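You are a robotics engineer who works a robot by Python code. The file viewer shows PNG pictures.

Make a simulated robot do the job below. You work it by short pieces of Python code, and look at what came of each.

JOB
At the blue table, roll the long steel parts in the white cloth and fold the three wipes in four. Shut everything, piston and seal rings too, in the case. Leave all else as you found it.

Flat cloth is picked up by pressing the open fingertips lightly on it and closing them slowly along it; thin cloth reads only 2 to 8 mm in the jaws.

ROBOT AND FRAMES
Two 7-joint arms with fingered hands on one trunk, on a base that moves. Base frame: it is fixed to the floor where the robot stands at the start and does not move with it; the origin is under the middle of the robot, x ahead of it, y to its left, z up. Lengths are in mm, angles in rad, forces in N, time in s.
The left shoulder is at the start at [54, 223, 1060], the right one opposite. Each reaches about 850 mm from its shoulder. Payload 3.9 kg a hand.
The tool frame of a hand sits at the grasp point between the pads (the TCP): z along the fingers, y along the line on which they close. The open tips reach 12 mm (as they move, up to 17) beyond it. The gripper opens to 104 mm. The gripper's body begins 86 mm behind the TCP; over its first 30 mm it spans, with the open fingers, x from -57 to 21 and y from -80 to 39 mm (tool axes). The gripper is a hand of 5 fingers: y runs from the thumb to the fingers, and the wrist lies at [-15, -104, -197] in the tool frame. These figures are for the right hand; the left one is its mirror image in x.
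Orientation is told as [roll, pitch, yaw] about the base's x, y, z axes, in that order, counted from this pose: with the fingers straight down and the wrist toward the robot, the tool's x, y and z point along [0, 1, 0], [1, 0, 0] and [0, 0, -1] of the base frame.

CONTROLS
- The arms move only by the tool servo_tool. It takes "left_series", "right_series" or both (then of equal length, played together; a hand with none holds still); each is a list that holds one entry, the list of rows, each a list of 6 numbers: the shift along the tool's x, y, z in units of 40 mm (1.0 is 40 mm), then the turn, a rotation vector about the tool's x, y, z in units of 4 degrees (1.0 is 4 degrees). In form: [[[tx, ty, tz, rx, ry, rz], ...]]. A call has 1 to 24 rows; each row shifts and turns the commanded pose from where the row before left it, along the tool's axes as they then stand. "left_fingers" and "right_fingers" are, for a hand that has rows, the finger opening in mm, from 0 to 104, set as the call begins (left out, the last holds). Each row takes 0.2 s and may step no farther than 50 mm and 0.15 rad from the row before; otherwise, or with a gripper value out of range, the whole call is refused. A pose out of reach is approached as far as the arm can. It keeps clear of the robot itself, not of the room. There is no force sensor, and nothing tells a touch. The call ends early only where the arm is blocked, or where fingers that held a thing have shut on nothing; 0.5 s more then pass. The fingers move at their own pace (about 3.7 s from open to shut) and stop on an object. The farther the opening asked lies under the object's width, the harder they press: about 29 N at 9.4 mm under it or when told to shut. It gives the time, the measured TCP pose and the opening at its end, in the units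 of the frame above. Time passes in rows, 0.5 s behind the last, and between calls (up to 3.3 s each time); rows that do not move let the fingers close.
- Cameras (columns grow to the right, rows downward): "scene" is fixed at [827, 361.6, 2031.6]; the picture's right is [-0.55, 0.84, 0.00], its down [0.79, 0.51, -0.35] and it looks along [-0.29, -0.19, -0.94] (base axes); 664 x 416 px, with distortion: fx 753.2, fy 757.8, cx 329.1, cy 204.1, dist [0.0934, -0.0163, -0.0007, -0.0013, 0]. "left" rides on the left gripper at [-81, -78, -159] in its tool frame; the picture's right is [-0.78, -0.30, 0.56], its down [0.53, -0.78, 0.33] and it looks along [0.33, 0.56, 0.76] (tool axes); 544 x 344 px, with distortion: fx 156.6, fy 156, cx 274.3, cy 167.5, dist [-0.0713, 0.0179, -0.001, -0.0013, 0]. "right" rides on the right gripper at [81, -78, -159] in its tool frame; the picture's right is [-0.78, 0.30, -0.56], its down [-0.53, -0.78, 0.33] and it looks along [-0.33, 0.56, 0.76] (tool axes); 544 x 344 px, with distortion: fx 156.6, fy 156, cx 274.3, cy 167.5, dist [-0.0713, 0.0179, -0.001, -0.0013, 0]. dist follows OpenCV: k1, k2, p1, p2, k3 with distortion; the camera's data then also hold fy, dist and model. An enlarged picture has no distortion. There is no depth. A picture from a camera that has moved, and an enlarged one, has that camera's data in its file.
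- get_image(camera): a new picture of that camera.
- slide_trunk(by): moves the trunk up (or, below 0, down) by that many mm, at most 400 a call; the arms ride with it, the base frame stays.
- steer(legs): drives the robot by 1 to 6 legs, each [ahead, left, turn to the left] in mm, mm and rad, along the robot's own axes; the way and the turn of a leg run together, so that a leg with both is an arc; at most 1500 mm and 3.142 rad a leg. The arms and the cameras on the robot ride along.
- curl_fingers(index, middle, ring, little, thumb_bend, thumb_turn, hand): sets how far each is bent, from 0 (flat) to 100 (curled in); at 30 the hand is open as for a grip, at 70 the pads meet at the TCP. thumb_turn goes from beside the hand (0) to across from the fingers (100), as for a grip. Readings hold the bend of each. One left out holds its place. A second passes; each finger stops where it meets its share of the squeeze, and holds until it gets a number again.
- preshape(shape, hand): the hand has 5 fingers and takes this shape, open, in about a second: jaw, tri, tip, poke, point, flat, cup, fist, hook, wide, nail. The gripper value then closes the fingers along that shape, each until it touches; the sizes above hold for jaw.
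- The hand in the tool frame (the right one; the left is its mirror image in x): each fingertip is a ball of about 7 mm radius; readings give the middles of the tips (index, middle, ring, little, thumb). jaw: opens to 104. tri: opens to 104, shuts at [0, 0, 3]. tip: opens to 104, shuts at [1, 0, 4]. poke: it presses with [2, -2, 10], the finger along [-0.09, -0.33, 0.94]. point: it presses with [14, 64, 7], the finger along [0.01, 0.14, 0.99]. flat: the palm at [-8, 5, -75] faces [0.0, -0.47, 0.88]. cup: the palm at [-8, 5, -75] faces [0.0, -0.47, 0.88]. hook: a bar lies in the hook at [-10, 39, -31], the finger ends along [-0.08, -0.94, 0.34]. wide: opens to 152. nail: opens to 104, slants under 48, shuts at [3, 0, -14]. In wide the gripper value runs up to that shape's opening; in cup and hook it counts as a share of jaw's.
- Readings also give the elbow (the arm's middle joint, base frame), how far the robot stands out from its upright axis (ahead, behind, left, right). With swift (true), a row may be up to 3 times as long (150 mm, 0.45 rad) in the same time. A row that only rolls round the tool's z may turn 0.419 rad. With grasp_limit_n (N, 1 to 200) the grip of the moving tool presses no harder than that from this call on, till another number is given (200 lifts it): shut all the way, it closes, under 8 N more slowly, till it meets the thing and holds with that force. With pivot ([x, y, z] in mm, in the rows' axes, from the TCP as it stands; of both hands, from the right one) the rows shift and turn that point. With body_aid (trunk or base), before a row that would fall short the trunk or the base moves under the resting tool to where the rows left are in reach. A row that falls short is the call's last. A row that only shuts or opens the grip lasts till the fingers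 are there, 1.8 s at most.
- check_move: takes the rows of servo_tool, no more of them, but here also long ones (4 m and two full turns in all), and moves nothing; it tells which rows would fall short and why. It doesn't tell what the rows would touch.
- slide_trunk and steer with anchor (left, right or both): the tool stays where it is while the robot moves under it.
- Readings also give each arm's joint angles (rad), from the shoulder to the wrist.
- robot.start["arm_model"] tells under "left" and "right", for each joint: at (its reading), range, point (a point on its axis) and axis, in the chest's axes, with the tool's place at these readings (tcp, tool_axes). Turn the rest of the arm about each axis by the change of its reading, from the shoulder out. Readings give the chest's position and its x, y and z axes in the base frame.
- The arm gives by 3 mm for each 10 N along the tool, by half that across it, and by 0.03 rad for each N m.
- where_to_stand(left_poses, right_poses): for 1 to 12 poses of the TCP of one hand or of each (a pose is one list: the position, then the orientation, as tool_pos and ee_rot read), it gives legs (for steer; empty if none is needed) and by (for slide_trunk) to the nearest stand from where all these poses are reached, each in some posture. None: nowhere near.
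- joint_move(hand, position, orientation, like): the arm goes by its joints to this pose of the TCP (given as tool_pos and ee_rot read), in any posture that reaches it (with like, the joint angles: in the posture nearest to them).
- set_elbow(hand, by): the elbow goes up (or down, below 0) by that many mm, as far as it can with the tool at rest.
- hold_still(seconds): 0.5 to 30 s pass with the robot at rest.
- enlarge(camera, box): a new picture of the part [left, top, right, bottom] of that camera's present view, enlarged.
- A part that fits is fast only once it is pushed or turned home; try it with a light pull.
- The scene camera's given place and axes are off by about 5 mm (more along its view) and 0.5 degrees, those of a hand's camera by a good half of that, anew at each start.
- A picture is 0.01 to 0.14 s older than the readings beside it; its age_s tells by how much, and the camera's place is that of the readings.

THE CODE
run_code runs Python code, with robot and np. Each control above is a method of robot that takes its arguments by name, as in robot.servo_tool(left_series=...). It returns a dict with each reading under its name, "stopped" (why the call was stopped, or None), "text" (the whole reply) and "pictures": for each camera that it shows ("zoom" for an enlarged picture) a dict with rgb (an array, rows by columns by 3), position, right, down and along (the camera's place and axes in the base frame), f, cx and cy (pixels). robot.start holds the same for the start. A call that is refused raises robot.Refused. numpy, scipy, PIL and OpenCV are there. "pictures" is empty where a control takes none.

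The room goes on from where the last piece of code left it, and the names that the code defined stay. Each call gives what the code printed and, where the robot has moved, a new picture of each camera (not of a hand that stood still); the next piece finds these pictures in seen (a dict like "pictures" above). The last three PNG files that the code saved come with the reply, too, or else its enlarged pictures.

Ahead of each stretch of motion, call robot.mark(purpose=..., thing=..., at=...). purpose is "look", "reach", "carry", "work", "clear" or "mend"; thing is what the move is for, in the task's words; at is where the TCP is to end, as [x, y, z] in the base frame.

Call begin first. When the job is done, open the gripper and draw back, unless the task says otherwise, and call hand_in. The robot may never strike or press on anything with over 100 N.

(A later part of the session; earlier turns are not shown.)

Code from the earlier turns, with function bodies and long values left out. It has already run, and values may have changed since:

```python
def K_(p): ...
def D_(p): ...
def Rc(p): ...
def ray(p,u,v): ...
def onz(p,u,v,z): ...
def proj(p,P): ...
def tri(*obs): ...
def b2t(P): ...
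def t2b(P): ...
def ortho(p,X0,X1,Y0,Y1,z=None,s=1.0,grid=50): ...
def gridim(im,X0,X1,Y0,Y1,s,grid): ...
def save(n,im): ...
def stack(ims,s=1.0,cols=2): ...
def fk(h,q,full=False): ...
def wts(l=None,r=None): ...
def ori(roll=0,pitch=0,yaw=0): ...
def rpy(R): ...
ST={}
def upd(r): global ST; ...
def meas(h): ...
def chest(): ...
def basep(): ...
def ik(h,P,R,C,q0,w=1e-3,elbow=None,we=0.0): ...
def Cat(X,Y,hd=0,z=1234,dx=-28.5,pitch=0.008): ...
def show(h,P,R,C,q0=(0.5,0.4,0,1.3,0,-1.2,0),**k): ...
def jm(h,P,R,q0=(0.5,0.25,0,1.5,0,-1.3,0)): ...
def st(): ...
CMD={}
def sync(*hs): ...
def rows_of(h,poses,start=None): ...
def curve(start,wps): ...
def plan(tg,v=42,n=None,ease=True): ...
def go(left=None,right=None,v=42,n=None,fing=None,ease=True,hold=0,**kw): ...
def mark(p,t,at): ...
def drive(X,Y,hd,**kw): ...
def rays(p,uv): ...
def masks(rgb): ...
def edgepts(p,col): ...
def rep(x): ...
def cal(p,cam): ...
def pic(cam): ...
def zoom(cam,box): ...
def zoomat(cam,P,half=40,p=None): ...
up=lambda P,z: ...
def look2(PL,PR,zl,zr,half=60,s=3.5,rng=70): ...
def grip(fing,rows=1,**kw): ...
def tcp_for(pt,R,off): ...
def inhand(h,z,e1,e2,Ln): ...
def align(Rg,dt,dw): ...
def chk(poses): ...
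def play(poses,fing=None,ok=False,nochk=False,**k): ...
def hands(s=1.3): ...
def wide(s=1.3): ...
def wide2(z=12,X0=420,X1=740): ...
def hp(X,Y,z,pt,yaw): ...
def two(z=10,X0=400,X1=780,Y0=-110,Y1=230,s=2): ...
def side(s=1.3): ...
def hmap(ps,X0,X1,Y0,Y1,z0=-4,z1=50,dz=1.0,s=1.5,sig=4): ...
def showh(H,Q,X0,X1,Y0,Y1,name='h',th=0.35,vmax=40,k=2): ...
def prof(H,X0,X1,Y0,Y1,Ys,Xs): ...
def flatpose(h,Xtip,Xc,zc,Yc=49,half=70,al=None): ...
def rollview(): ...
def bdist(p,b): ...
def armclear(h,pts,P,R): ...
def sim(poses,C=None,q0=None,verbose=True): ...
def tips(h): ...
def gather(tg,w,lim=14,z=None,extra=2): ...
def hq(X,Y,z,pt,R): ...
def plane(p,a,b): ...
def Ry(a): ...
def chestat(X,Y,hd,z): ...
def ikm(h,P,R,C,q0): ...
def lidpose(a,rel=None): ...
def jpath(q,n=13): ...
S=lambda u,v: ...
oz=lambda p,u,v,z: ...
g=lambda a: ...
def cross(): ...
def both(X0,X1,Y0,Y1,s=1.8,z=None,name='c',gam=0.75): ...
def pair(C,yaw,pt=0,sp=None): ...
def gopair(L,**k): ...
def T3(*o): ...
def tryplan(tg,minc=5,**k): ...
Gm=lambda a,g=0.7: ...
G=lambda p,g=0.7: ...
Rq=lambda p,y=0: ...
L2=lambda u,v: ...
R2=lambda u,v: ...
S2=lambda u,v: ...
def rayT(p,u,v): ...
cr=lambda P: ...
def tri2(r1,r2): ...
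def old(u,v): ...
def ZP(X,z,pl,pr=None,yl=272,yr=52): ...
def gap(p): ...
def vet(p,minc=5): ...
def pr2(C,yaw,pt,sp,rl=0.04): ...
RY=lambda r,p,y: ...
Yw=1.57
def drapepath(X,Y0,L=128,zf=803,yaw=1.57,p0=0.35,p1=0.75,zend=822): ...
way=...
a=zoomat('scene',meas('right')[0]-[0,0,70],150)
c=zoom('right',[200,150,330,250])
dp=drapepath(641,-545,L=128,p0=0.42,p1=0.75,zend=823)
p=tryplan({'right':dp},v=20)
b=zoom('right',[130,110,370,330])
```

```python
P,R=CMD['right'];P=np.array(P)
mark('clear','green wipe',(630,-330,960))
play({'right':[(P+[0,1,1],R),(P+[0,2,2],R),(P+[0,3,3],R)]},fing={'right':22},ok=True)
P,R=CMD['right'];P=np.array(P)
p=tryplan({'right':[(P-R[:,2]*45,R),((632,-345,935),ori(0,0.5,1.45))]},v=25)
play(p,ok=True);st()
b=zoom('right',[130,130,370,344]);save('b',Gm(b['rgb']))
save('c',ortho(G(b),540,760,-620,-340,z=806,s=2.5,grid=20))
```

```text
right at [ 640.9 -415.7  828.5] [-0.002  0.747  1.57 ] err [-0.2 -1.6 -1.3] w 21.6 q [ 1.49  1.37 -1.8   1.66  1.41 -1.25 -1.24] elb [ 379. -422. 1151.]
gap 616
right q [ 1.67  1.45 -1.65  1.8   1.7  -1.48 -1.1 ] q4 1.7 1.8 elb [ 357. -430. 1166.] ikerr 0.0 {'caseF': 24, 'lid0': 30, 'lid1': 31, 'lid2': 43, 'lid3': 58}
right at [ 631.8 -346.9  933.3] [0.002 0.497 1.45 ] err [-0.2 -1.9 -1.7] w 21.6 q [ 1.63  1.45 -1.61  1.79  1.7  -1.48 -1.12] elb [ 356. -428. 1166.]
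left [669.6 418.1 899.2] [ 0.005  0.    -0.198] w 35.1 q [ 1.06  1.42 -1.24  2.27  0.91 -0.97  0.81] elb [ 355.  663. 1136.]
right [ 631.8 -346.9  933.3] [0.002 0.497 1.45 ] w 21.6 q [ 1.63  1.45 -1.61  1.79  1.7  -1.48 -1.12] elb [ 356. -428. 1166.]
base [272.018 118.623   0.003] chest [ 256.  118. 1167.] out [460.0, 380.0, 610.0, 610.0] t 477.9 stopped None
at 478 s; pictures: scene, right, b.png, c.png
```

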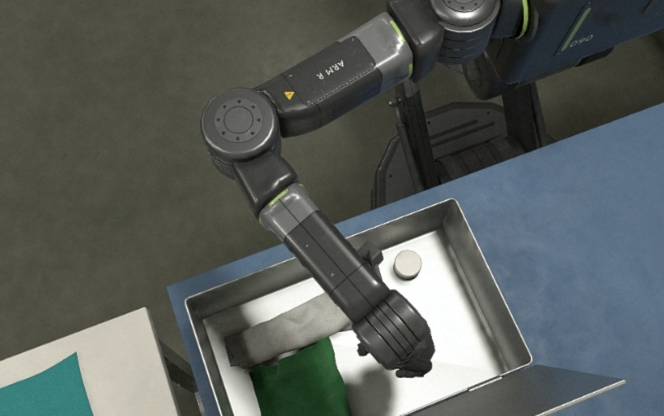

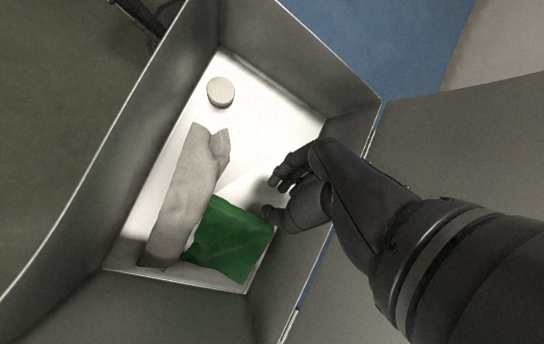

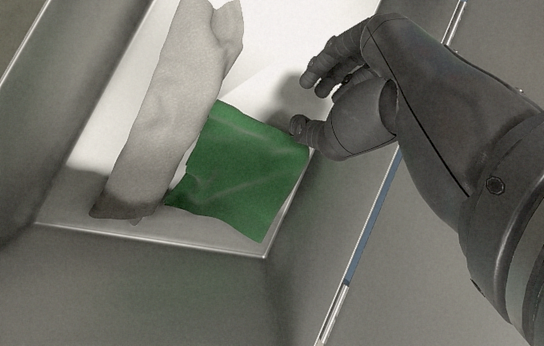

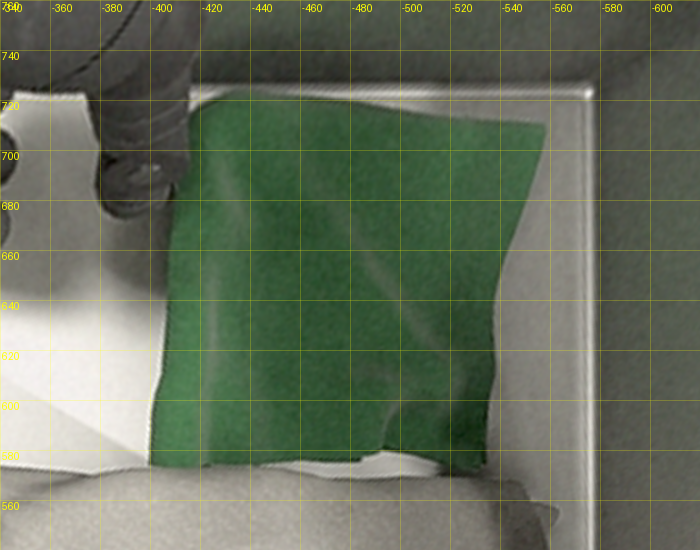

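```python
qL=np.array(ST['left_joint angles'],float);qR=np.array(ST['right_joint angles'],float)
def show(h,P,R,C,q0,**k):
    q,e,pts=ik(h,P,R,C,q0,w=2e-3,**k)
    if k: q,e,pts=ik(h,P,R,C,q,w=2e-3)
    cl=armclear(h,pts,np.array(P,float),R)
    print('  ',h,np.round(P),q.round(2),'e',round(e,1),'elb',pts[3].round(),'d',round(np.linalg.norm(pts[5]-pts[1])),{k:v for k,v in cl.items() if v<60});return q
for bx,by in[(260,280),(260,310),(240,300),(260,340)]:
    C=chestat(bx,by,0,1167);print(bx,by,C[0].round())
    q=show('left',(576,708,811),ori(0,0,0),C,qL)
    show('left',(576,708,811),ori(0,0,0),C,qL,elbow=np.array([170,by+380,930]),we=0.05)
    show('left',(576,708,980),ori(0,0,0),C,q)
    show('right',(576,517,811),ori(0,0,0),C,np.array([1.2,0.3,-1.4,1.6,-1,-1,-1.]))
    show('right',(641,-350,935),ori(0,0.42,1.57),C,qR)
    show('right',(535,775,795),ori(0,0,1.3),C,np.array([1.33,0.34,-1.62,1.27,1.95,-1.01,-1.14]))
```

```text
260 280 [ 246.  280. 1167.]
   left [576 708 811] [ 0.98  1.75 -1.61  2.17  0.53 -0.47  1.09] e 0.0 elb [ 252.  827. 1190.] d 330 {'wallL': -16}
   left [576 708 811] [ 2.24  2.01 -2.57  2.17  0.83 -0.76  0.48] e 0.0 elb [ 188.  803. 1080.] d 330 {'wallL': 7}
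   left [576 708 980] [ 1.15  1.99 -1.18  2.32  1.38 -0.8   0.49] e 0.0 elb [ 185.  807. 1228.] d 291 {'wallL': 2}
   right [576 517 811] [ 0.93 -0.4  -1.57  1.4   0.23 -1.79  1.62] e 0.9 elb [509. 202. 975.] d 508 {}
   right [ 641 -350  935] [ 1.63  1.37 -1.58  1.09  1.79 -1.62 -1.85] e 0.0 elb [ 371. -262. 1163.] d 560 {'lid0': 37, 'lid1': 42, 'lid2': 45, 'lid3': 55}
   right [535 775 795] [ 0.88 -0.4  -1.57  1.16  0.53 -0.59  0.43] e 126.3 elb [498. 202. 963.] d 549 {'table': 53}
260 310 [ 246.  310. 1167.]
   left [576 708 811] [ 0.95  1.71 -1.58  2.24  0.43 -0.57  1.2 ] e 0.0 elb [ 264.  858. 1183.] d 311 {'wallL': -47}
   left [576 708 811] [ 2.11  1.87 -2.57  2.24  0.65 -0.73  0.78] e 0.0 elb [ 215.  847. 1111.] d 311 {'wallL': -37}
   left [576 708 980] [ 1.12  1.95 -1.13  2.39  1.29 -0.85  0.64] e 0.0 elb [ 197.  841. 1225.] d 268 {'wallL': -31}
   right [576 517 811] [ 0.44 -0.4  -1.2   1.53 -0.4  -1.79  1.11] e 0.0 elb [400. 231. 894.] d 483 {'table': 15}
   right [ 641 -350  935] [ 1.63  1.32 -1.58  0.91  1.78 -1.64 -1.97] e 0.0 elb [ 386. -227. 1163.] d 583 {'lid0': 37, 'lid1': 42, 'lid2': 45, 'lid3': 55}
   right [535 775 795] [ 0.9  -0.4  -1.57  1.17  0.56 -0.66  0.42] e 102.1 elb [502. 232. 967.] d 547 {'table': 53}
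240 300 [ 226.  300. 1167.]
   left [576 708 811] [ 0.93  1.68 -1.52  2.17  0.53 -0.56  1.12] e 0.0 elb [ 254.  849. 1177.] d 329 {'wallL': -38}
   left [576 708 811] [ 2.11  1.79 -2.57  2.17  0.69 -0.68  0.8 ] e 0.0 elb [ 218.  843. 1123.] d 329 {'wallL': -33}
   left [576 708 980] [ 1.12  1.89 -1.12  2.32  1.31 -0.87  0.61] e 0.0 elb [ 194.  837. 1217.] d 289 {'wallL': -27}
   right [576 517 811] [ 0.57 -0.4  -1.24  1.44 -0.27 -1.78  1.2 ] e 0.0 elb [414. 221. 911.] d 500 {'table': 32}
   right [ 641 -350  935] [ 1.62  1.26 -1.57  0.87  1.78 -1.64 -1.96] e 0.0 elb [ 384. -231. 1162.] d 589 {'lid0': 37, 'lid1': 42, 'lid2': 45, 'lid3': 55}
   right [535 775 795] [ 0.93 -0.4  -1.57  1.13  0.6  -0.61  0.4 ] e 111.1 elb [488. 222. 974.] d 553 {'table': 53}
260 340 [ 246.  340. 1167.]
   left [576 708 811] [ 0.9   1.66 -1.53  2.31  0.36 -0.68  1.29] e 0.0 elb [ 279.  889. 1173.] d 293 {'wallL': -78}
   left [576 708 811] [ 2.02  1.74 -2.57  2.31  0.48 -0.75  1.05] e 0.0 elb [ 249.  886. 1133.] d 293 {'wallL': -75}
   left [576 708 980] [ 1.11  1.9  -1.09  2.47  1.21 -0.92  0.78] e 0.0 elb [ 214.  877. 1219.] d 248 {'wallL': -66}
   right [576 517 811] [ 0.24 -0.4  -1.07  1.65 -0.61 -1.72  0.9 ] e 0.0 elb [346. 260. 876.] d 457 {'table': 11}
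   right [ 641 -350  935] [ 1.62  1.24 -1.57  0.69  1.77 -1.67 -2.12] e 0.0 elb [ 409. -189. 1162.] d 607 {'lid0': 37, 'lid1': 42, 'lid2': 45, 'lid3': 55}
   right [535 775 795] [ 0.92 -0.4  -1.57  1.18  0.6  -0.72  0.4 ] e 78.4 elb [507. 262. 973.] d 546 {'table': 53}
at 478 s; pictures: none, as the robot has not moved
```

```python
mark('reach','seal rings',(576,360,865))
upd(robot.preshape(shape='tri',hand='right'));sync()
Rr=ori(0,0,1.45)
tg={'right':[((622,-260,995),ori(0,0.3,1.45)),((605,-100,1005),ori(0,0.15,1.45)),((585,160,950),Rr),((576.5,360,870),Rr)],
    'left':[((650,480,905),ori(0,0,-0.15)),((610,590,905),ori(0,0,-0.05)),((565,700,890),ori(0,0,0.05)),((535,770,865),ori(0,0,0.1))]}
p=tryplan(tg,v=44)
play(p,fing={'right':68,'left':35});st()
a=zoomat('left',(535,775,805),40);b=zoomat('right',(576,365,805),40)
save('b',Gm(np.array(stack([a['rgb'],b['rgb']],1.2,2))))
save('c',np.hstack([ortho(G(a),490,580,730,820,z=806,s=6,grid=10),ortho(G(b),530,620,320,410,z=810,s=6,grid=10)]))
```

```text
gap 292
right q [ 1.42 -0.13 -1.7   1.59  1.14 -0.87  0.39] q4 1.59 2.26 elb [ 611.  -45. 1100.] ikerr 0.0 {'lid0': 53, 'lid1': 51, 'lid2': 57, 'lid3': 67}
left q [ 1.28  1.97 -1.74  1.6   2.09 -0.5  -0.6 ] q4 1.6 2.26 elb [ 191.  648. 1199.] ikerr 0.0 {'wallL': 57}
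right at [576.1 360.3 870.2] [-0.003  0.     1.455] err [-0.4  0.3  0.2] w 68.9 q [ 1.35 -0.1  -1.64  1.62  1.09 -0.93  0.35] elb [ 609.  -50. 1081.]
left at [536.9 771.4 864.1] [-0.005  0.002  0.099] err [ 1.9  1.4 -0.9] w 35.1 q [ 1.23  1.97 -1.7   1.62  2.11 -0.49 -0.6 ] elb [ 193.  651. 1205.]
left [536.9 771.4 864.1] [-0.005  0.002  0.099] w 35.1 q [ 1.23  1.97 -1.7   1.62  2.11 -0.49 -0.6 ] elb [ 193.  651. 1205.]
right [576.1 360.3 870.2] [-0.003  0.     1.455] w 68.9 q [ 1.35 -0.1  -1.64  1.62  1.09 -0.93  0.35] elb [ 609.  -50. 1081.]
base [272.018 118.623   0.003] chest [ 256.  122. 1167.] out [400.0, 380.0, 720.0, 280.0] t 484.8 stopped None
at 485 s; pictures: scene, right, left, b.png, c.png
```

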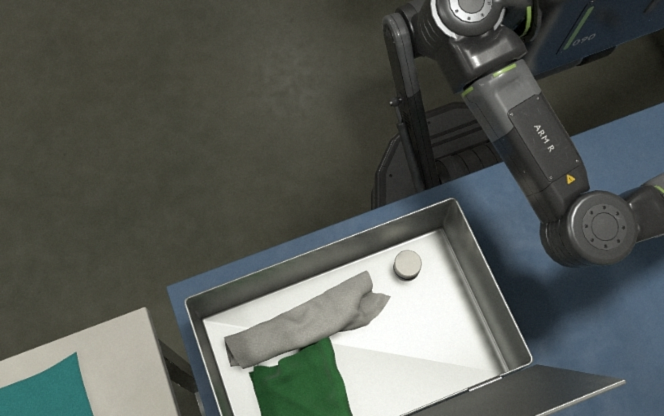

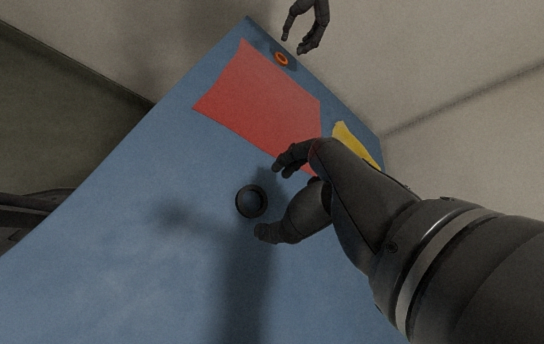

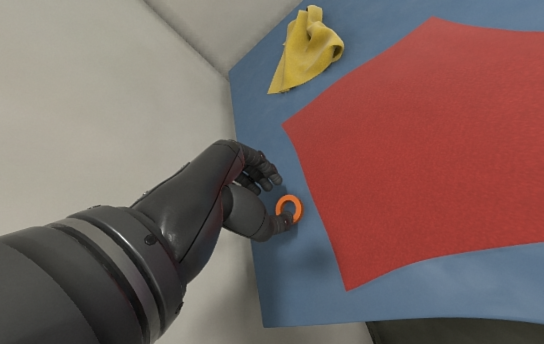

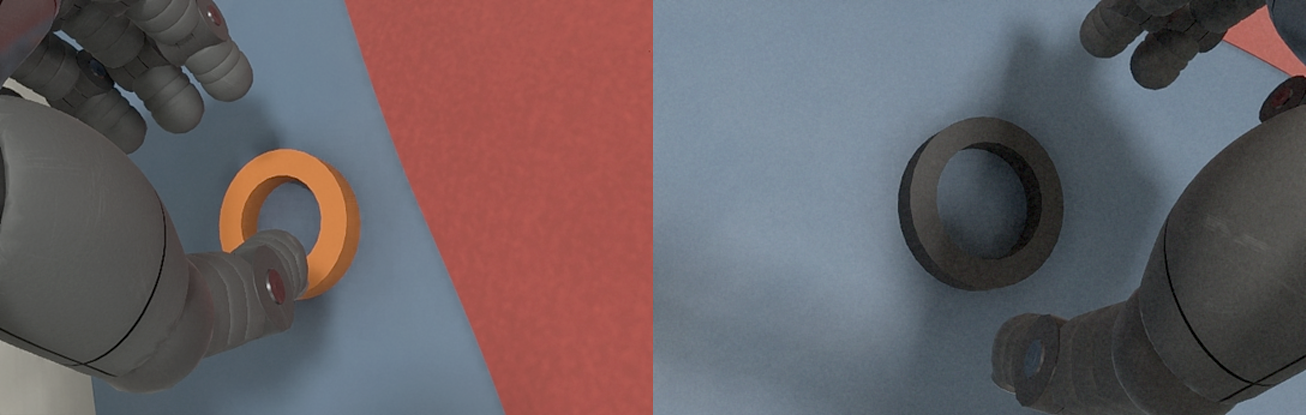

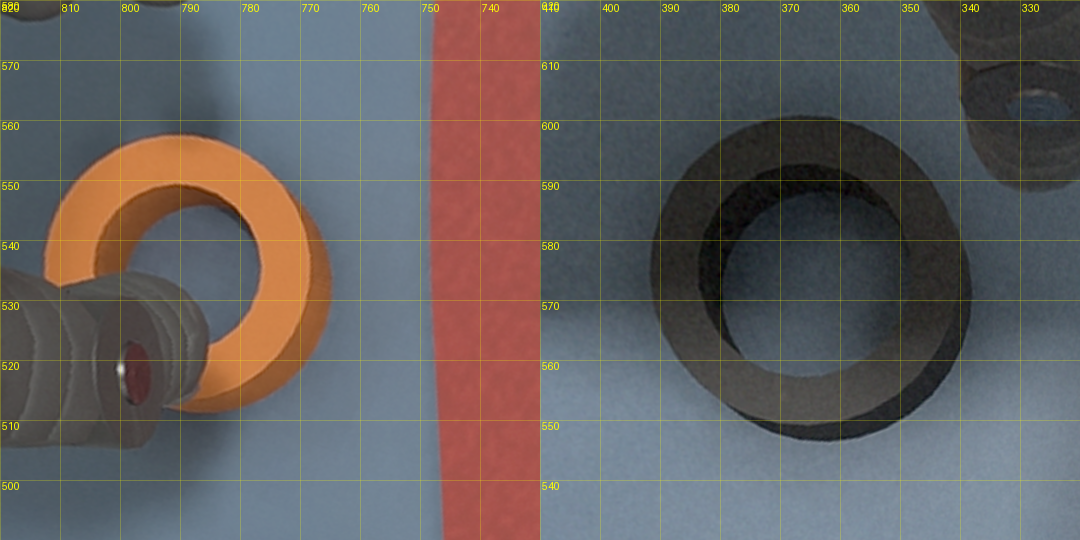

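```python
upd(robot.preshape(shape='tri',hand='left'));sync()
print(np.round(ST['right_fingertips'],1));print(np.round(ST['left_fingertips'],1))
save('a',Gm(zoomat('left',(880,650,805),55)['rgb']))
yl=zoomat('left',(880,650,805),55)
save('c',ortho(G(yl),720,1060,520,820,z=805,s=2,grid=20))
```

```text
[[  9.1  40.6   4.1]
 [ -8.7  40.8   4.4]
 [-24.2  -6.5 -55.3]
 [-36.4  -7.8 -62. ]
 [  0.8 -41.5   3.1]]
[[-10.   55.5   4.2]
 [  9.6  57.5   4. ]
 [ 25.3  -7.4 -51.1]
 [ 35.8  -9.9 -56.5]
 [ -0.3 -59.2   1.5]]
at 486 s; pictures: scene, left, a.png, c.png
```

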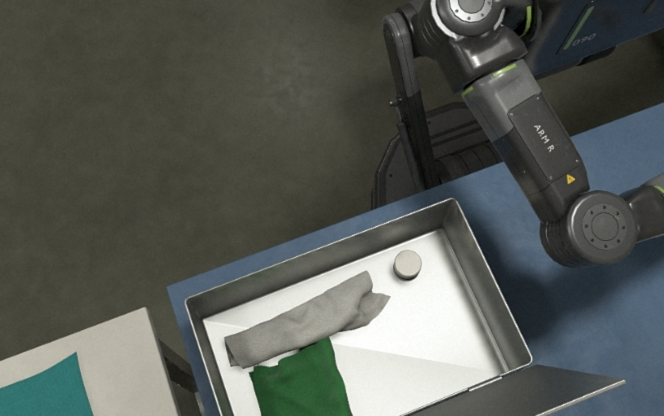

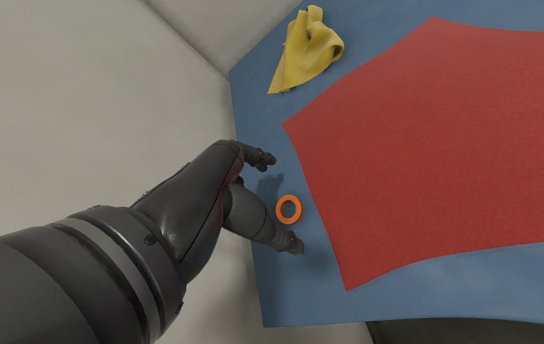

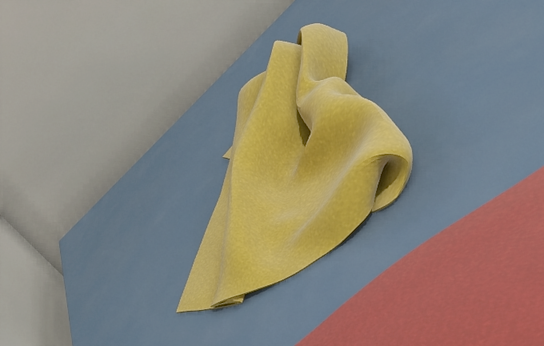

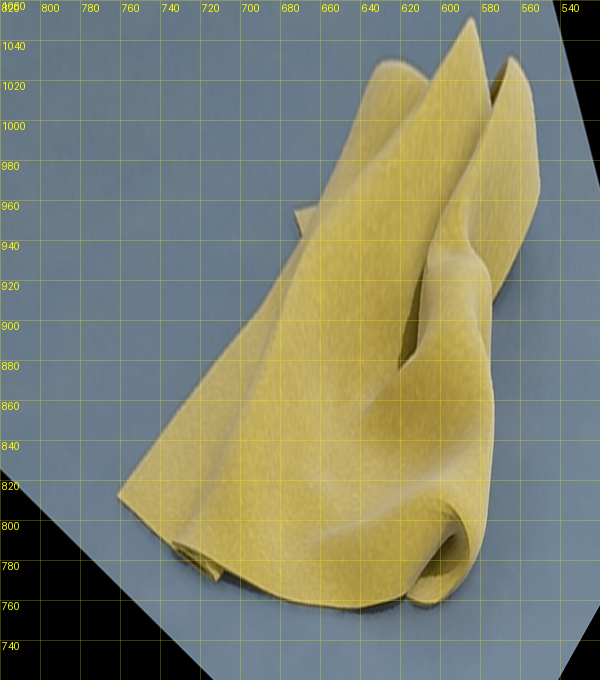

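```python
Rl=ori(0,0,0.1)
mark('reach','seal rings',(575,366,812))
tg={'right':[((575,366,835),Rr),((575,366,811.8),Rr)],'left':[((535,789,835),Rl),((535,790,811.3),Rl)]}
p=tryplan(tg,v=11)
play(p,fing={'right':66,'left':58})
r=grip({'right':0,'left':0},rows=3,grasp_limit_n=8,ok=True);st()
print(tips('left'),tips('right'))
a=zoomat('left',(535,790,805),40);b=zoomat('right',(576,365,805),40)
save('b',Gm(np.array(stack([a['rgb'],b['rgb']],1.2,2))))
```

```text
gap 296
right q [ 1.25 -0.13 -1.71  1.51  1.02 -0.84  0.33] q4 1.51 1.6 elb [ 595.  -39. 1049.] ikerr 0.0 {'table': 69, 'caseL': 69}
left q [ 1.38  1.87 -1.96  1.46  2.3  -0.42 -0.83] q4 1.46 1.58 elb [ 215.  661. 1176.] ikerr 0.0 {'wallL': 37, 'table': 69}
right at [574.6 365.2 812.1] [ 0.005 -0.002  1.446] err [-0.4 -0.8  0.3] w 66.4 q [ 1.15 -0.12 -1.61  1.52  0.96 -0.93  0.26] elb [ 584.  -47. 1021.]
left at [535.4 790.5 811.9] [ 0.002 -0.004  0.099] err [0.4 0.5 0.6] w 58.3 q [ 1.38  1.88 -1.96  1.47  2.29 -0.42 -0.83] elb [ 214.  659. 1178.]
right at [574.7 366.  811.7] [ 0.004 -0.002  1.446] err [-0.3 -0.  -0.1] w 44.0 q [ 1.15 -0.12 -1.61  1.52  0.96 -0.93  0.26] elb [ 584.  -46. 1020.]
left at [534.9 790.5 812. ] [ 0.    -0.002  0.099] err [-0.1  0.5  0.7] w 35.4 q [ 1.38  1.88 -1.95  1.47  2.29 -0.42 -0.83] elb [ 214.  659. 1178.]
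left [534.9 790.5 812. ] [ 0.    -0.002  0.099] w 35.4 q [ 1.38  1.88 -1.95  1.47  2.29 -0.42 -0.83] elb [ 214.  659. 1178.]
right [574.7 366.  811.7] [ 0.004 -0.002  1.446] w 44.0 q [ 1.15 -0.12 -1.61  1.52  0.96 -0.93  0.26] elb [ 584.  -46. 1020.]
base [272.018 118.623   0.003] chest [ 255.  122. 1168.] out [380.0, 380.0, 740.0, 280.0] t 489.8 stopped None
[[559.4 783.8 808.3]
 [557.2 800.8 807.4]
 [525.6 813.  874.3]
 [523.7 825.3 879.9]
 [505.2 787.5 809.2]] [[569.3 393.2 807.7]
 [587.2 393.6 807.3]
 [598.9 355.8 874.7]
 [609.9 352.9 879.2]
 [570.4 334.1 809.1]]
at 490 s; pictures: scene, right, left, b.png
```

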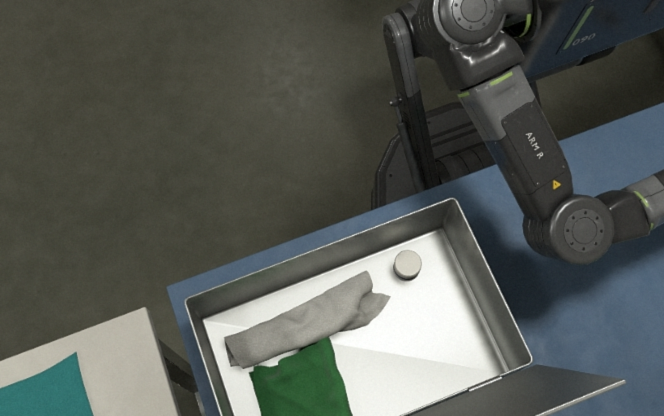

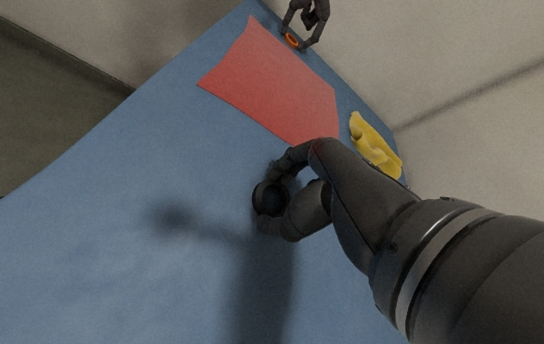

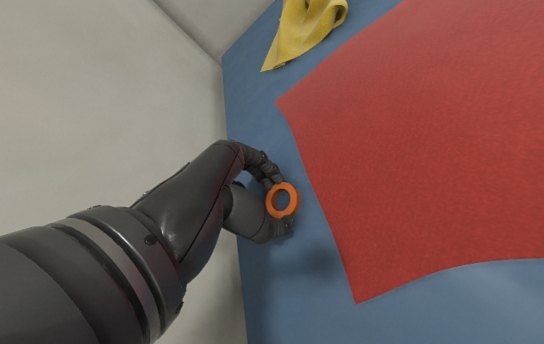

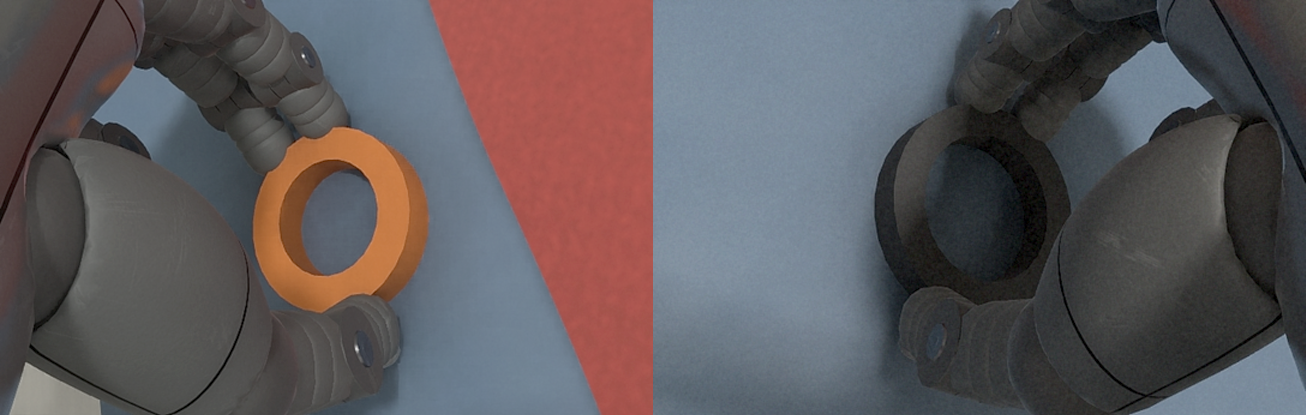

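```python
mark('carry','seal rings',(612,-215,816))
tg={'right':[((575,364,850),Rr)],'left':[((535,788,850),Rl)]}
play(plan(tg,v=10));st()
a=zoomat('left',meas('left')[0]-[0,0,5],40);b=zoomat('right',meas('right')[0]-[0,0,5],40)
save('b',Gm(np.array(stack([a['rgb'],b['rgb']],1.2,2))))
```

```text
right at [575.4 363.3 849.5] [0.005 0.    1.446] err [ 0.4 -0.7 -0.5] w 43.5 q [ 1.2  -0.11 -1.56  1.58  1.   -1.    0.28] elb [ 593.  -48. 1038.]
left at [535.1 788.5 849.7] [ 0.002 -0.002  0.099] err [ 0.1  0.5 -0.3] w 35.6 q [ 1.29  1.94 -1.78  1.53  2.18 -0.49 -0.7 ] elb [ 200.  654. 1194.]
left [535.1 788.5 849.7] [ 0.002 -0.002  0.099] w 35.6 q [ 1.29  1.94 -1.78  1.53  2.18 -0.49 -0.7 ] elb [ 200.  654. 1194.]
right [575.4 363.3 849.5] [0.005 0.    1.446] w 43.5 q [ 1.2  -0.11 -1.56  1.58  1.   -1.    0.28] elb [ 593.  -48. 1038.]
base [272.018 118.623   0.003] chest [ 256.  122. 1168.] out [390.0, 380.0, 730.0, 280.0] t 491.3 stopped None
at 491 s; pictures: scene, right, left, b.png
```

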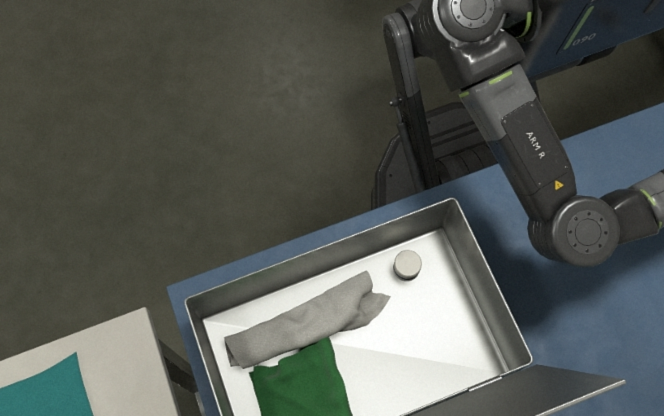

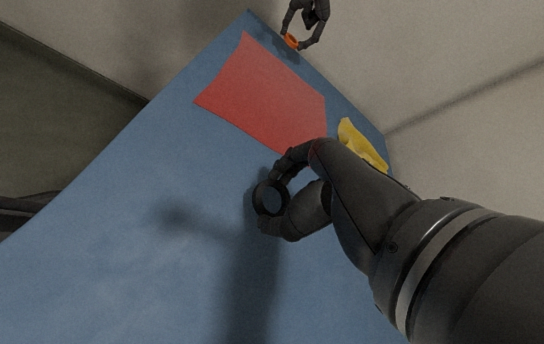

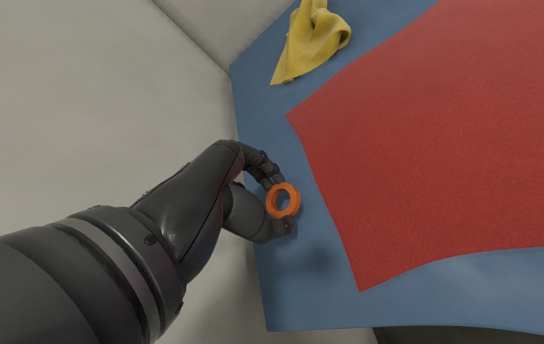

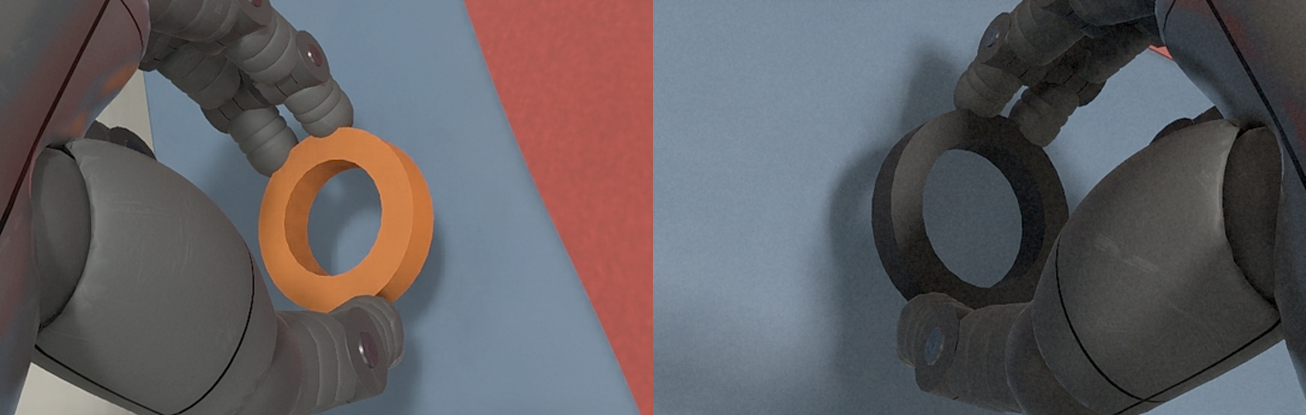

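```python
R15=ori(0,0,1.5);Rl2=ori(0,0,-0.1)
tg={'right':[((582,230,915),Rr),((598,20,985),Rr),((610,-150,990),R15),((612,-215,920),R15),((612,-216,835),R15)],
    'left':[((560,680,870),Rl),((590,520,880),ori(0,0,0.05)),((620,370,878),ori(0,0,-0.05)),((637,260,858),Rl2),((640,235,828),Rl2)]}
p=tryplan(tg,v=34)
play(p)
p=tryplan({'right':[((612,-216,816.3),R15)],'left':[((640,235,812.8),Rl2)]},v=8)
play(p);st()
a=zoomat('left',meas('left')[0]-[0,0,5],50);b=zoomat('right',meas('right')[0]-[0,0,5],60)
save('b',Gm(np.array(stack([a['rgb'],b['rgb']],1.2,2))))
```

```text
gap 306
right q [ 1.    1.43 -1.32  1.84  2.06 -1.01 -1.36] q4 1.65 2.26 elb [ 353. -424. 1133.] ikerr 0.0 {'case': 51, 'caseL': 40, 'caseF': 55, 'lid0': 59, 'lid1': 61}
left q [ 1.14  0.79 -1.62  2.31  0.41 -1.45  1.5 ] q4 1.59 2.47 elb [ 511.  561. 1052.] ikerr 0.0 {'wallL': 55}
right at [ 610.4 -216.3  833.8] [ 0.004 -0.002  1.493] err [-1.6 -0.3 -1.2] w 43.5 q [ 0.94  1.43 -1.26  1.86  2.04 -1.01 -1.34] elb [ 351. -426. 1130.]
left at [639.9 235.2 826.6] [ 0.003  0.002 -0.1  ] err [-0.1  0.2 -1.4] w 35.9 q [ 1.06  0.79 -1.54  2.31  0.39 -1.47  1.44] elb [ 503.  561. 1037.]
gap 329
right q [ 0.91  1.4  -1.27  1.83  2.03 -0.98 -1.37] q4 1.83 1.85 elb [ 357. -427. 1121.] ikerr 0.0 {'case': 40, 'caseL': 51, 'caseF': 55, 'lid0': 56, 'lid1': 68}
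left q [ 1.03  0.8  -1.56  2.28  0.36 -1.43  1.45] q4 2.28 2.31 elb [ 497.  560. 1033.] ikerr 0.0 {}
right at [ 610.1 -216.   815.9] [ 0.004 -0.002  1.493] err [-1.9 -0.  -0.4] w 43.5 q [ 0.9   1.41 -1.27  1.83  2.04 -0.98 -1.37] elb [ 355. -425. 1124.]
left at [640.3 235.6 811.9] [ 0.003  0.002 -0.1  ] err [ 0.3  0.6 -0.9] w 36.2 q [ 1.03  0.79 -1.55  2.28  0.36 -1.44  1.45] elb [ 498.  561. 1031.]
left [640.3 235.6 811.9] [ 0.003  0.002 -0.1  ] w 36.2 q [ 1.03  0.79 -1.55  2.28  0.36 -1.44  1.45] elb [ 498.  561. 1031.]
right [ 610.1 -216.   815.9] [ 0.004 -0.002  1.493] w 43.5 q [ 0.9   1.41 -1.27  1.83  2.04 -0.98 -1.37] elb [ 355. -425. 1124.]
base [272.018 118.623   0.003] chest [ 256.  117. 1167.] out [430.0, 380.0, 500.0, 610.0] t 498.3 stopped None
at 498 s; pictures: scene, right, left, b.png
```

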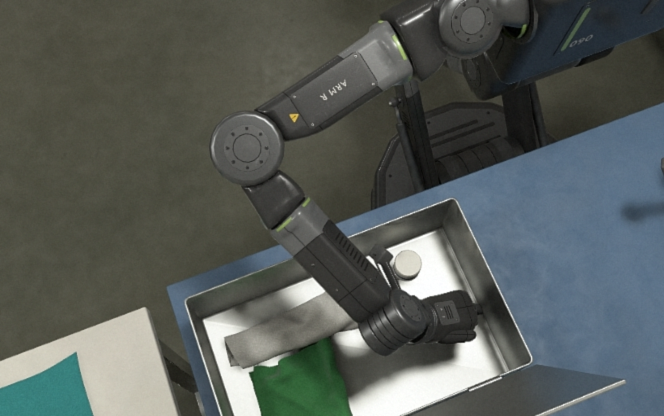

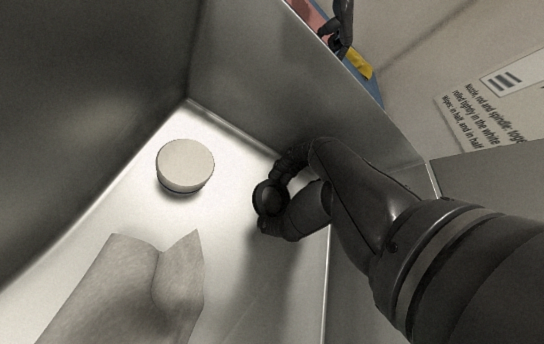

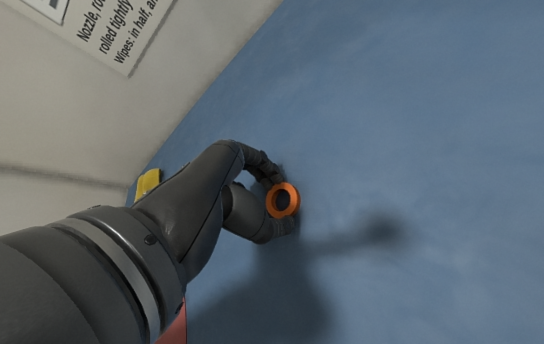

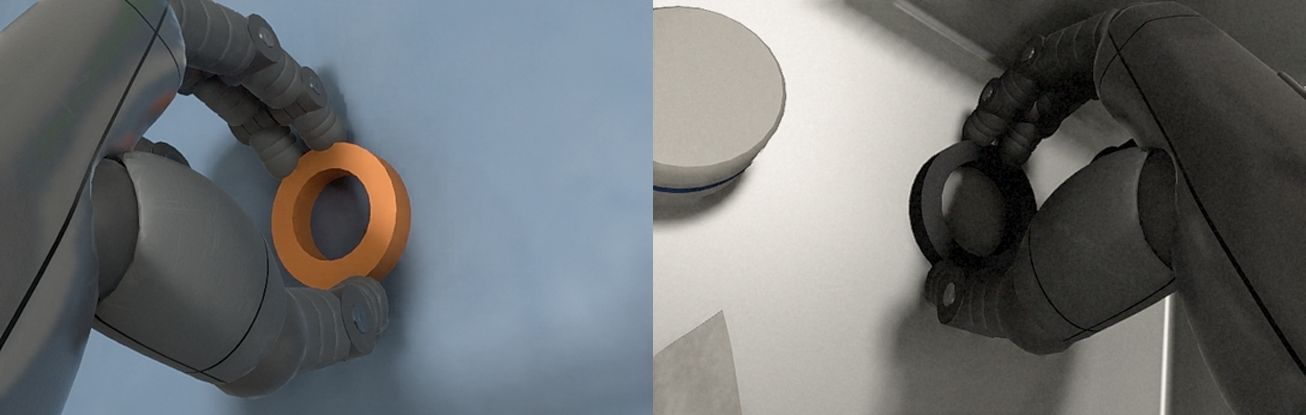

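```python
mark('clear','seal rings',(612,-216,900))
grip({'right':60,'left':54},rows=2,ok=True)
mark('reach','seal rings',(640,235,850))
Rd=ori(0,-0.015,0)
tg={'right':[((611,-216,900),R15),((612,-160,985),R15),((625,10,975),Rr),((638,190,905),Rr),((640,234,855),Rr)],
    'left':[((640,238,860),Rl2),((640,320,885),Rl2),((628,420,880),Rd),((618,485,865),Rd),((615,505,845),Rd)]}
p=tryplan(tg,v=42)
p1={h:q[:2] for h,q in p.items()};p2={h:q[2:] for h,q in p.items()}
play(p,ok=True);st()
b=zoomat('right',(640,235,805),40);l=zoom('left',[200,0,544,344])
save('c',np.hstack([ortho(G(b),595,685,190,280,z=807.5,s=6,grid=10),ortho(G(l),400,760,420,800,s=1.5,grid=20)]))
save('a',ortho(G(pic('scene')),440,780,-620,-100,z=806,s=1.6,grid=50))
```

```text
right at [ 610.4 -216.   815.9] [ 0.004 -0.002  1.493] err [-1.6  0.  -0.4] w 59.7 q [ 0.9   1.41 -1.27  1.83  2.04 -0.98 -1.37] elb [ 355. -425. 1124.]
left at [640.4 235.4 811.7] [ 0.003  0.    -0.1  ] err [ 0.4  0.4 -1.1] w 50.0 q [ 1.02  0.79 -1.55  2.28  0.35 -1.44  1.45] elb [ 498.  561. 1030.]
gap 178
right q [ 1.18  0.25 -1.44  1.75  1.16 -1.01  0.01] q4 1.75 2.17 elb [ 590. -169. 1033.] ikerr 0.0 {'case': 57, 'caseL': 17, 'caseF': 56, 'lid0': 62, 'lid1': 68}
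left q [ 1.03  1.68 -1.53  2.25  0.63 -0.66  1.06] q4 2.25 2.43 elb [ 280.  666. 1178.] ikerr 0.0 {}
right at [639.6 234.  855. ] [0.    0.    1.448] err [-0.4 -0.  -0. ] w 59.7 q [ 1.22  0.27 -1.48  1.77  1.18 -0.98  0.03] elb [ 593. -173. 1045.]
left at [615.6 505.6 844.2] [-0.004 -0.016 -0.004] err [ 0.6  0.6 -0.8] w 54.0 q [ 0.97  1.68 -1.46  2.26  0.62 -0.67  1.07] elb [ 283.  669. 1178.]
left [615.6 505.6 844.2] [-0.004 -0.016 -0.004] w 54.0 q [ 0.97  1.68 -1.46  2.26  0.62 -0.67  1.07] elb [ 283.  669. 1178.]
right [639.6 234.  855. ] [0.    0.    1.448] w 59.7 q [ 1.22  0.27 -1.48  1.77  1.18 -0.98  0.03] elb [ 593. -173. 1045.]
base [272.018 118.623   0.003] chest [ 256.  121. 1167.] out [430.0, 380.0, 620.0, 340.0] t 505.2 stopped None
at 505 s; pictures: scene, right, left, c.png, a.png
```

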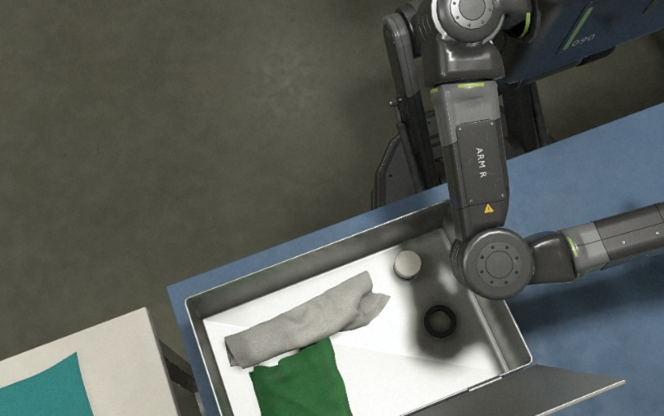

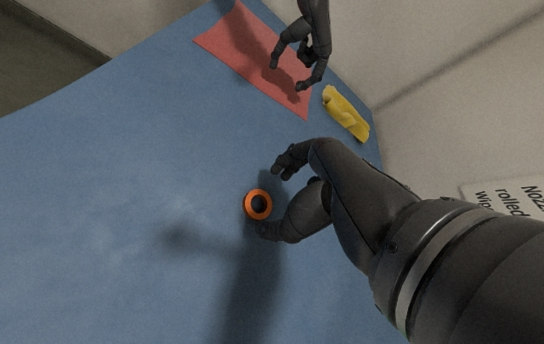

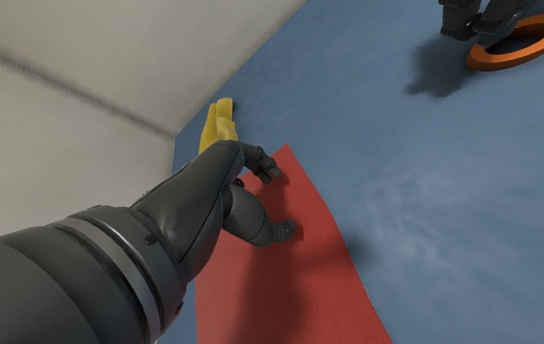

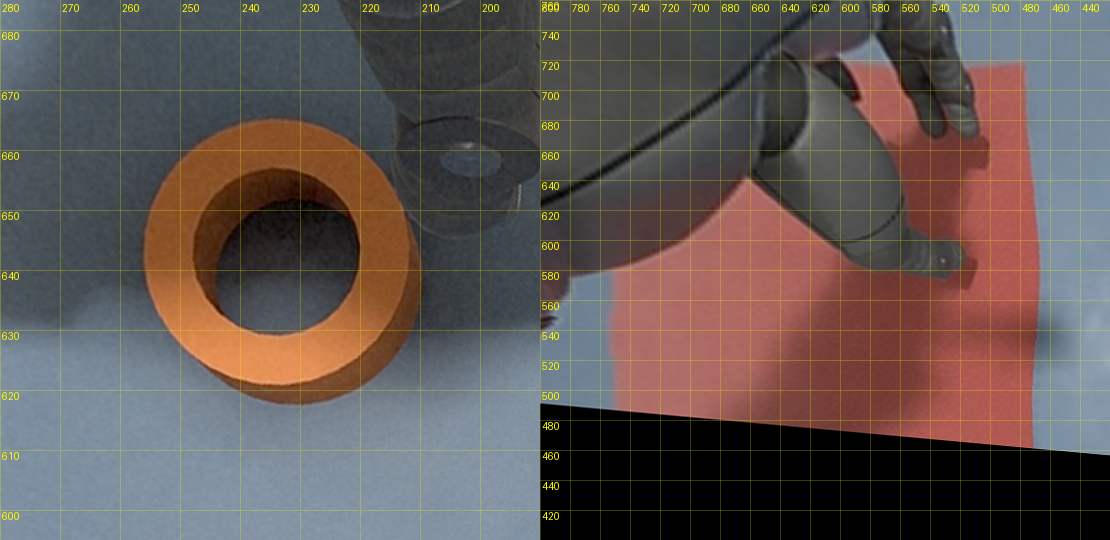

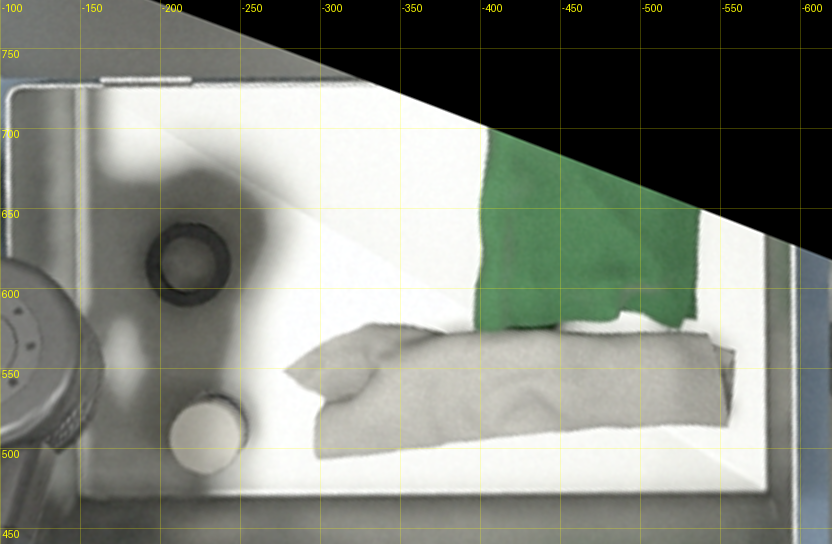

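```python
upd(robot.preshape(shape='jaw',hand='left'));sync()
mark('reach','seal rings',(643,234,811))
tg={'right':[((643,234,830),Rr),((643,233.7,811.3),Rr)],'left':[((615,505,828),Rd),((615,505,809.8),Rd)]}
play(tryplan(tg,v=12),fing={'right':58,'left':104})
r=grip({'right':0},rows=3,grasp_limit_n=8,ok=True);st()
print(tips('left'),tips('right'))
play(plan({'right':[((643,232,850),Rr)]},v=12));st()
a=zoomat('left',meas('left')[0]-[0,0,5],70);b=zoomat('right',meas('right')[0]-[0,0,5],40)
save('b',Gm(np.array(stack([a['rgb'],b['rgb']],1.2,2))))
```

```text
gap 180
right q [ 1.15  0.26 -1.53  1.69  1.14 -0.9  -0.03] q4 1.69 1.75 elb [ 585. -168. 1024.] ikerr 0.0 {'case': 66, 'table': 69, 'caseL': 7, 'lid0': 66}
left q [ 0.93  1.62 -1.53  2.21  0.45 -0.63  1.2 ] q4 2.21 2.25 elb [ 298.  670. 1164.] ikerr 0.0 {'table': 67}
right at [642.  234.3 811.7] [ 0.007 -0.002  1.448] err [-1.   0.6  0.4] w 58.6 q [ 1.15  0.26 -1.52  1.7   1.14 -0.91 -0.03] elb [ 584. -170. 1022.]
left at [615.1 504.9 810.8] [ 0.004 -0.019  0.004] err [ 0.1 -0.1  1. ] w 103.7 q [ 0.92  1.62 -1.52  2.22  0.44 -0.65  1.21] elb [ 298.  670. 1165.]
right at [642.4 233.7 811.8] [0.007 0.    1.449] err [-0.6  0.   0.5] w 36.5 q [ 1.15  0.26 -1.52  1.7   1.14 -0.91 -0.03] elb [ 584. -170. 1023.]
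left [614.8 504.6 810.7] [ 0.005 -0.019  0.004] w 97.2 q [ 0.92  1.62 -1.53  2.22  0.44 -0.65  1.21] elb [ 298.  670. 1165.]
right [642.4 233.7 811.8] [0.007 0.    1.449] w 36.5 q [ 1.15  0.26 -1.52  1.7   1.14 -0.91 -0.03] elb [ 584. -170. 1023.]
base [272.018 118.623   0.003] chest [ 256.  120. 1167.] out [440.0, 380.0, 620.0, 340.0] t 510.1 stopped None
[[673.9 499.2 809.2]
 [673.  515.7 807.9]
 [674.8 532.9 812. ]
 [671.  548.6 831.5]
 [555.2 504.  808.4]] [[636.6 257.2 807.1]
 [654.9 256.6 809.1]
 [665.9 224.1 874.6]
 [677.6 222.4 879.8]
 [638.2 205.1 809.2]]
right at [642.3 232.  849.8] [ 0.007 -0.002  1.448] err [-0.7 -0.  -0.2] w 36.5 q [ 1.22  0.28 -1.49  1.76  1.19 -0.96  0.01] elb [ 593. -174. 1043.]
left [614.9 505.  811.1] [ 0.005 -0.019  0.004] w 94.5 q [ 0.92  1.62 -1.52  2.22  0.44 -0.65  1.21] elb [ 298.  670. 1165.]
right [642.3 232.  849.8] [ 0.007 -0.002  1.448] w 36.5 q [ 1.22  0.28 -1.49  1.76  1.19 -0.96  0.01] elb [ 593. -174. 1043.]
base [272.018 118.623   0.003] chest [ 256.  120. 1167.] out [440.0, 380.0, 620.0, 350.0] t 511.6 stopped None
at 512 s; pictures: scene, right, left, b.png
```

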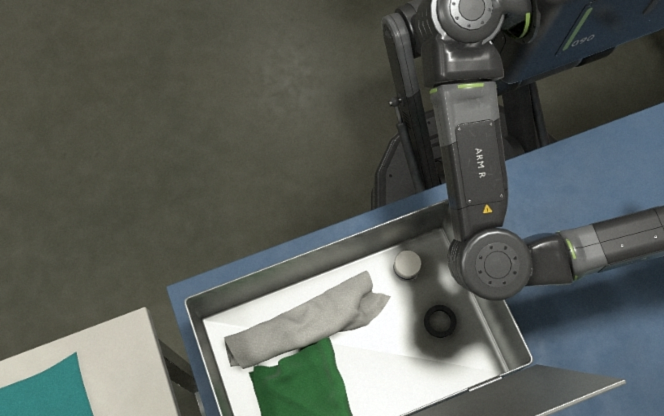

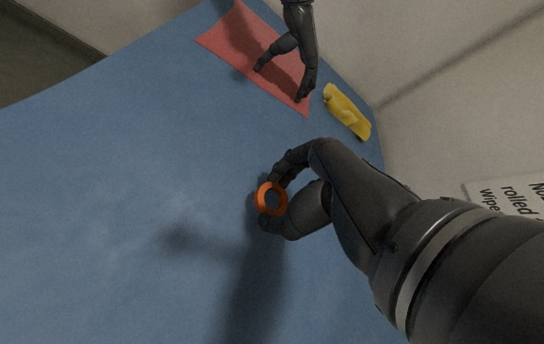

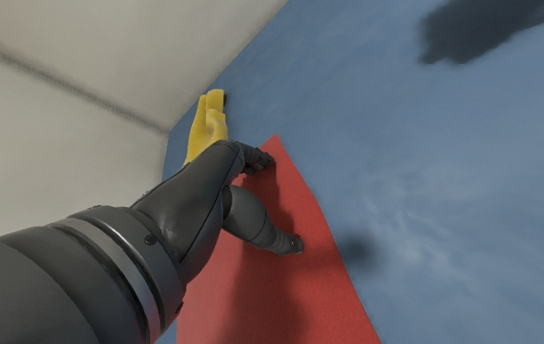

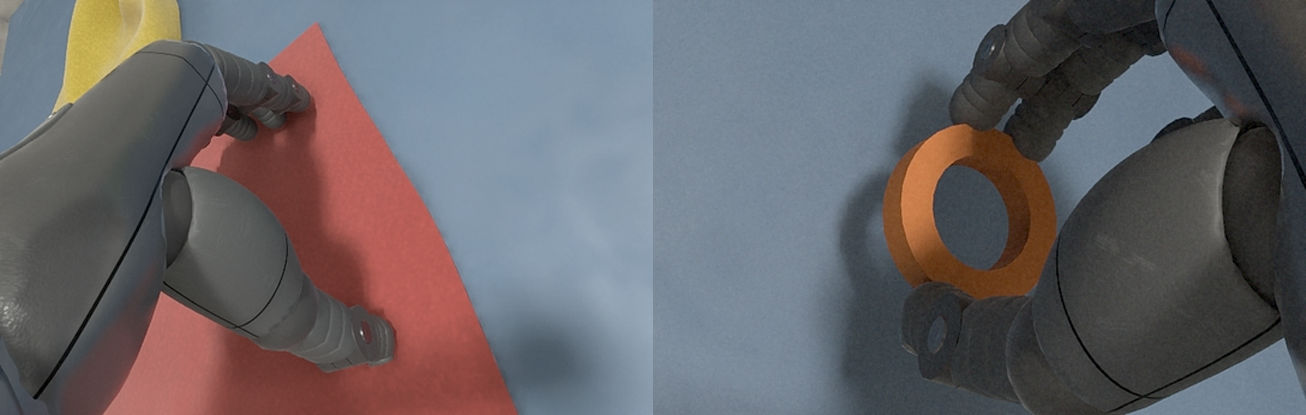

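```python
R16=ori(0,0,1.6)
mark('carry','seal rings and red wipe',(563,-208,816))
zc=809.4
tg={'right':[((630,130,925),Rr),((605,-10,985),R15),((575,-150,988),R16),((563,-208,920),R16),((563,-208,835),R16)],
    'left':[((622,450,zc),Rd),((632,380,zc),Rd),((648,300,zc),Rd),((675,200,zc),Rd),((690,115,zc),Rd)]}
p=tryplan(tg,v=27)
play(p)
p=tryplan({'right':[((563,-208,816.3),R16)]},v=8)
play(p);st()
l=zoom('left',[0,0,544,344])
save('c',ortho(G(l),440,860,20,440,s=1.6,grid=20))
b=zoomat('right',meas('right')[0]-[0,0,5],70);save('b',Gm(b['rgb']))
```

```text
gap 172
right q [ 1.02  1.52 -1.41  1.99  2.06 -0.98 -1.43] q4 1.8 2.22 elb [ 328. -431. 1148.] ikerr 0.0 {'case': 28, 'caseL': 37, 'lid0': 68}
left q [ 1.03  0.34 -1.5   1.93  0.35 -1.61  1.51] q4 1.93 2.33 elb [559. 432. 994.] ikerr 0.0 {'table': 67}
right at [ 561.7 -207.9  833.5] [ 0.004 -0.002  1.601] err [-1.3  0.1 -1.5] w 35.9 q [ 0.93  1.52 -1.32  1.99  2.05 -0.99 -1.42] elb [ 328. -431. 1148.]
left at [692.5 113.8 810.6] [ 0.007 -0.021  0.008] err [ 2.5 -1.2  1.2] w 93.7 q [ 1.08  0.34 -1.54  1.93  0.38 -1.61  1.55] elb [ 566.  430. 1004.]
gap 187
right q [ 0.91  1.49 -1.34  1.97  2.03 -0.95 -1.44] q4 1.97 1.99 elb [ 333. -434. 1139.] ikerr 0.0 {'case': 10, 'caseL': 41}
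right at [ 560.9 -208.   815.9] [ 0.005 -0.002  1.601] err [-2.1  0.  -0.4] w 35.6 q [ 0.9   1.5  -1.34  1.97  2.04 -0.95 -1.45] elb [ 333. -430. 1142.]
left [692.5 113.2 810.6] [ 0.005 -0.016  0.006] w 94.5 q [ 1.08  0.34 -1.53  1.92  0.38 -1.61  1.55] elb [ 566.  430. 1004.]
right [ 560.9 -208.   815.9] [ 0.005 -0.002  1.601] w 35.6 q [ 0.9   1.5  -1.34  1.97  2.04 -0.95 -1.45] elb [ 333. -430. 1142.]
base [272.018 118.623   0.003] chest [ 256.  116. 1168.] out [500.0, 380.0, 370.0, 620.0] t 520.3 stopped None
at 521 s; pictures: scene, right, left, c.png, b.png
```

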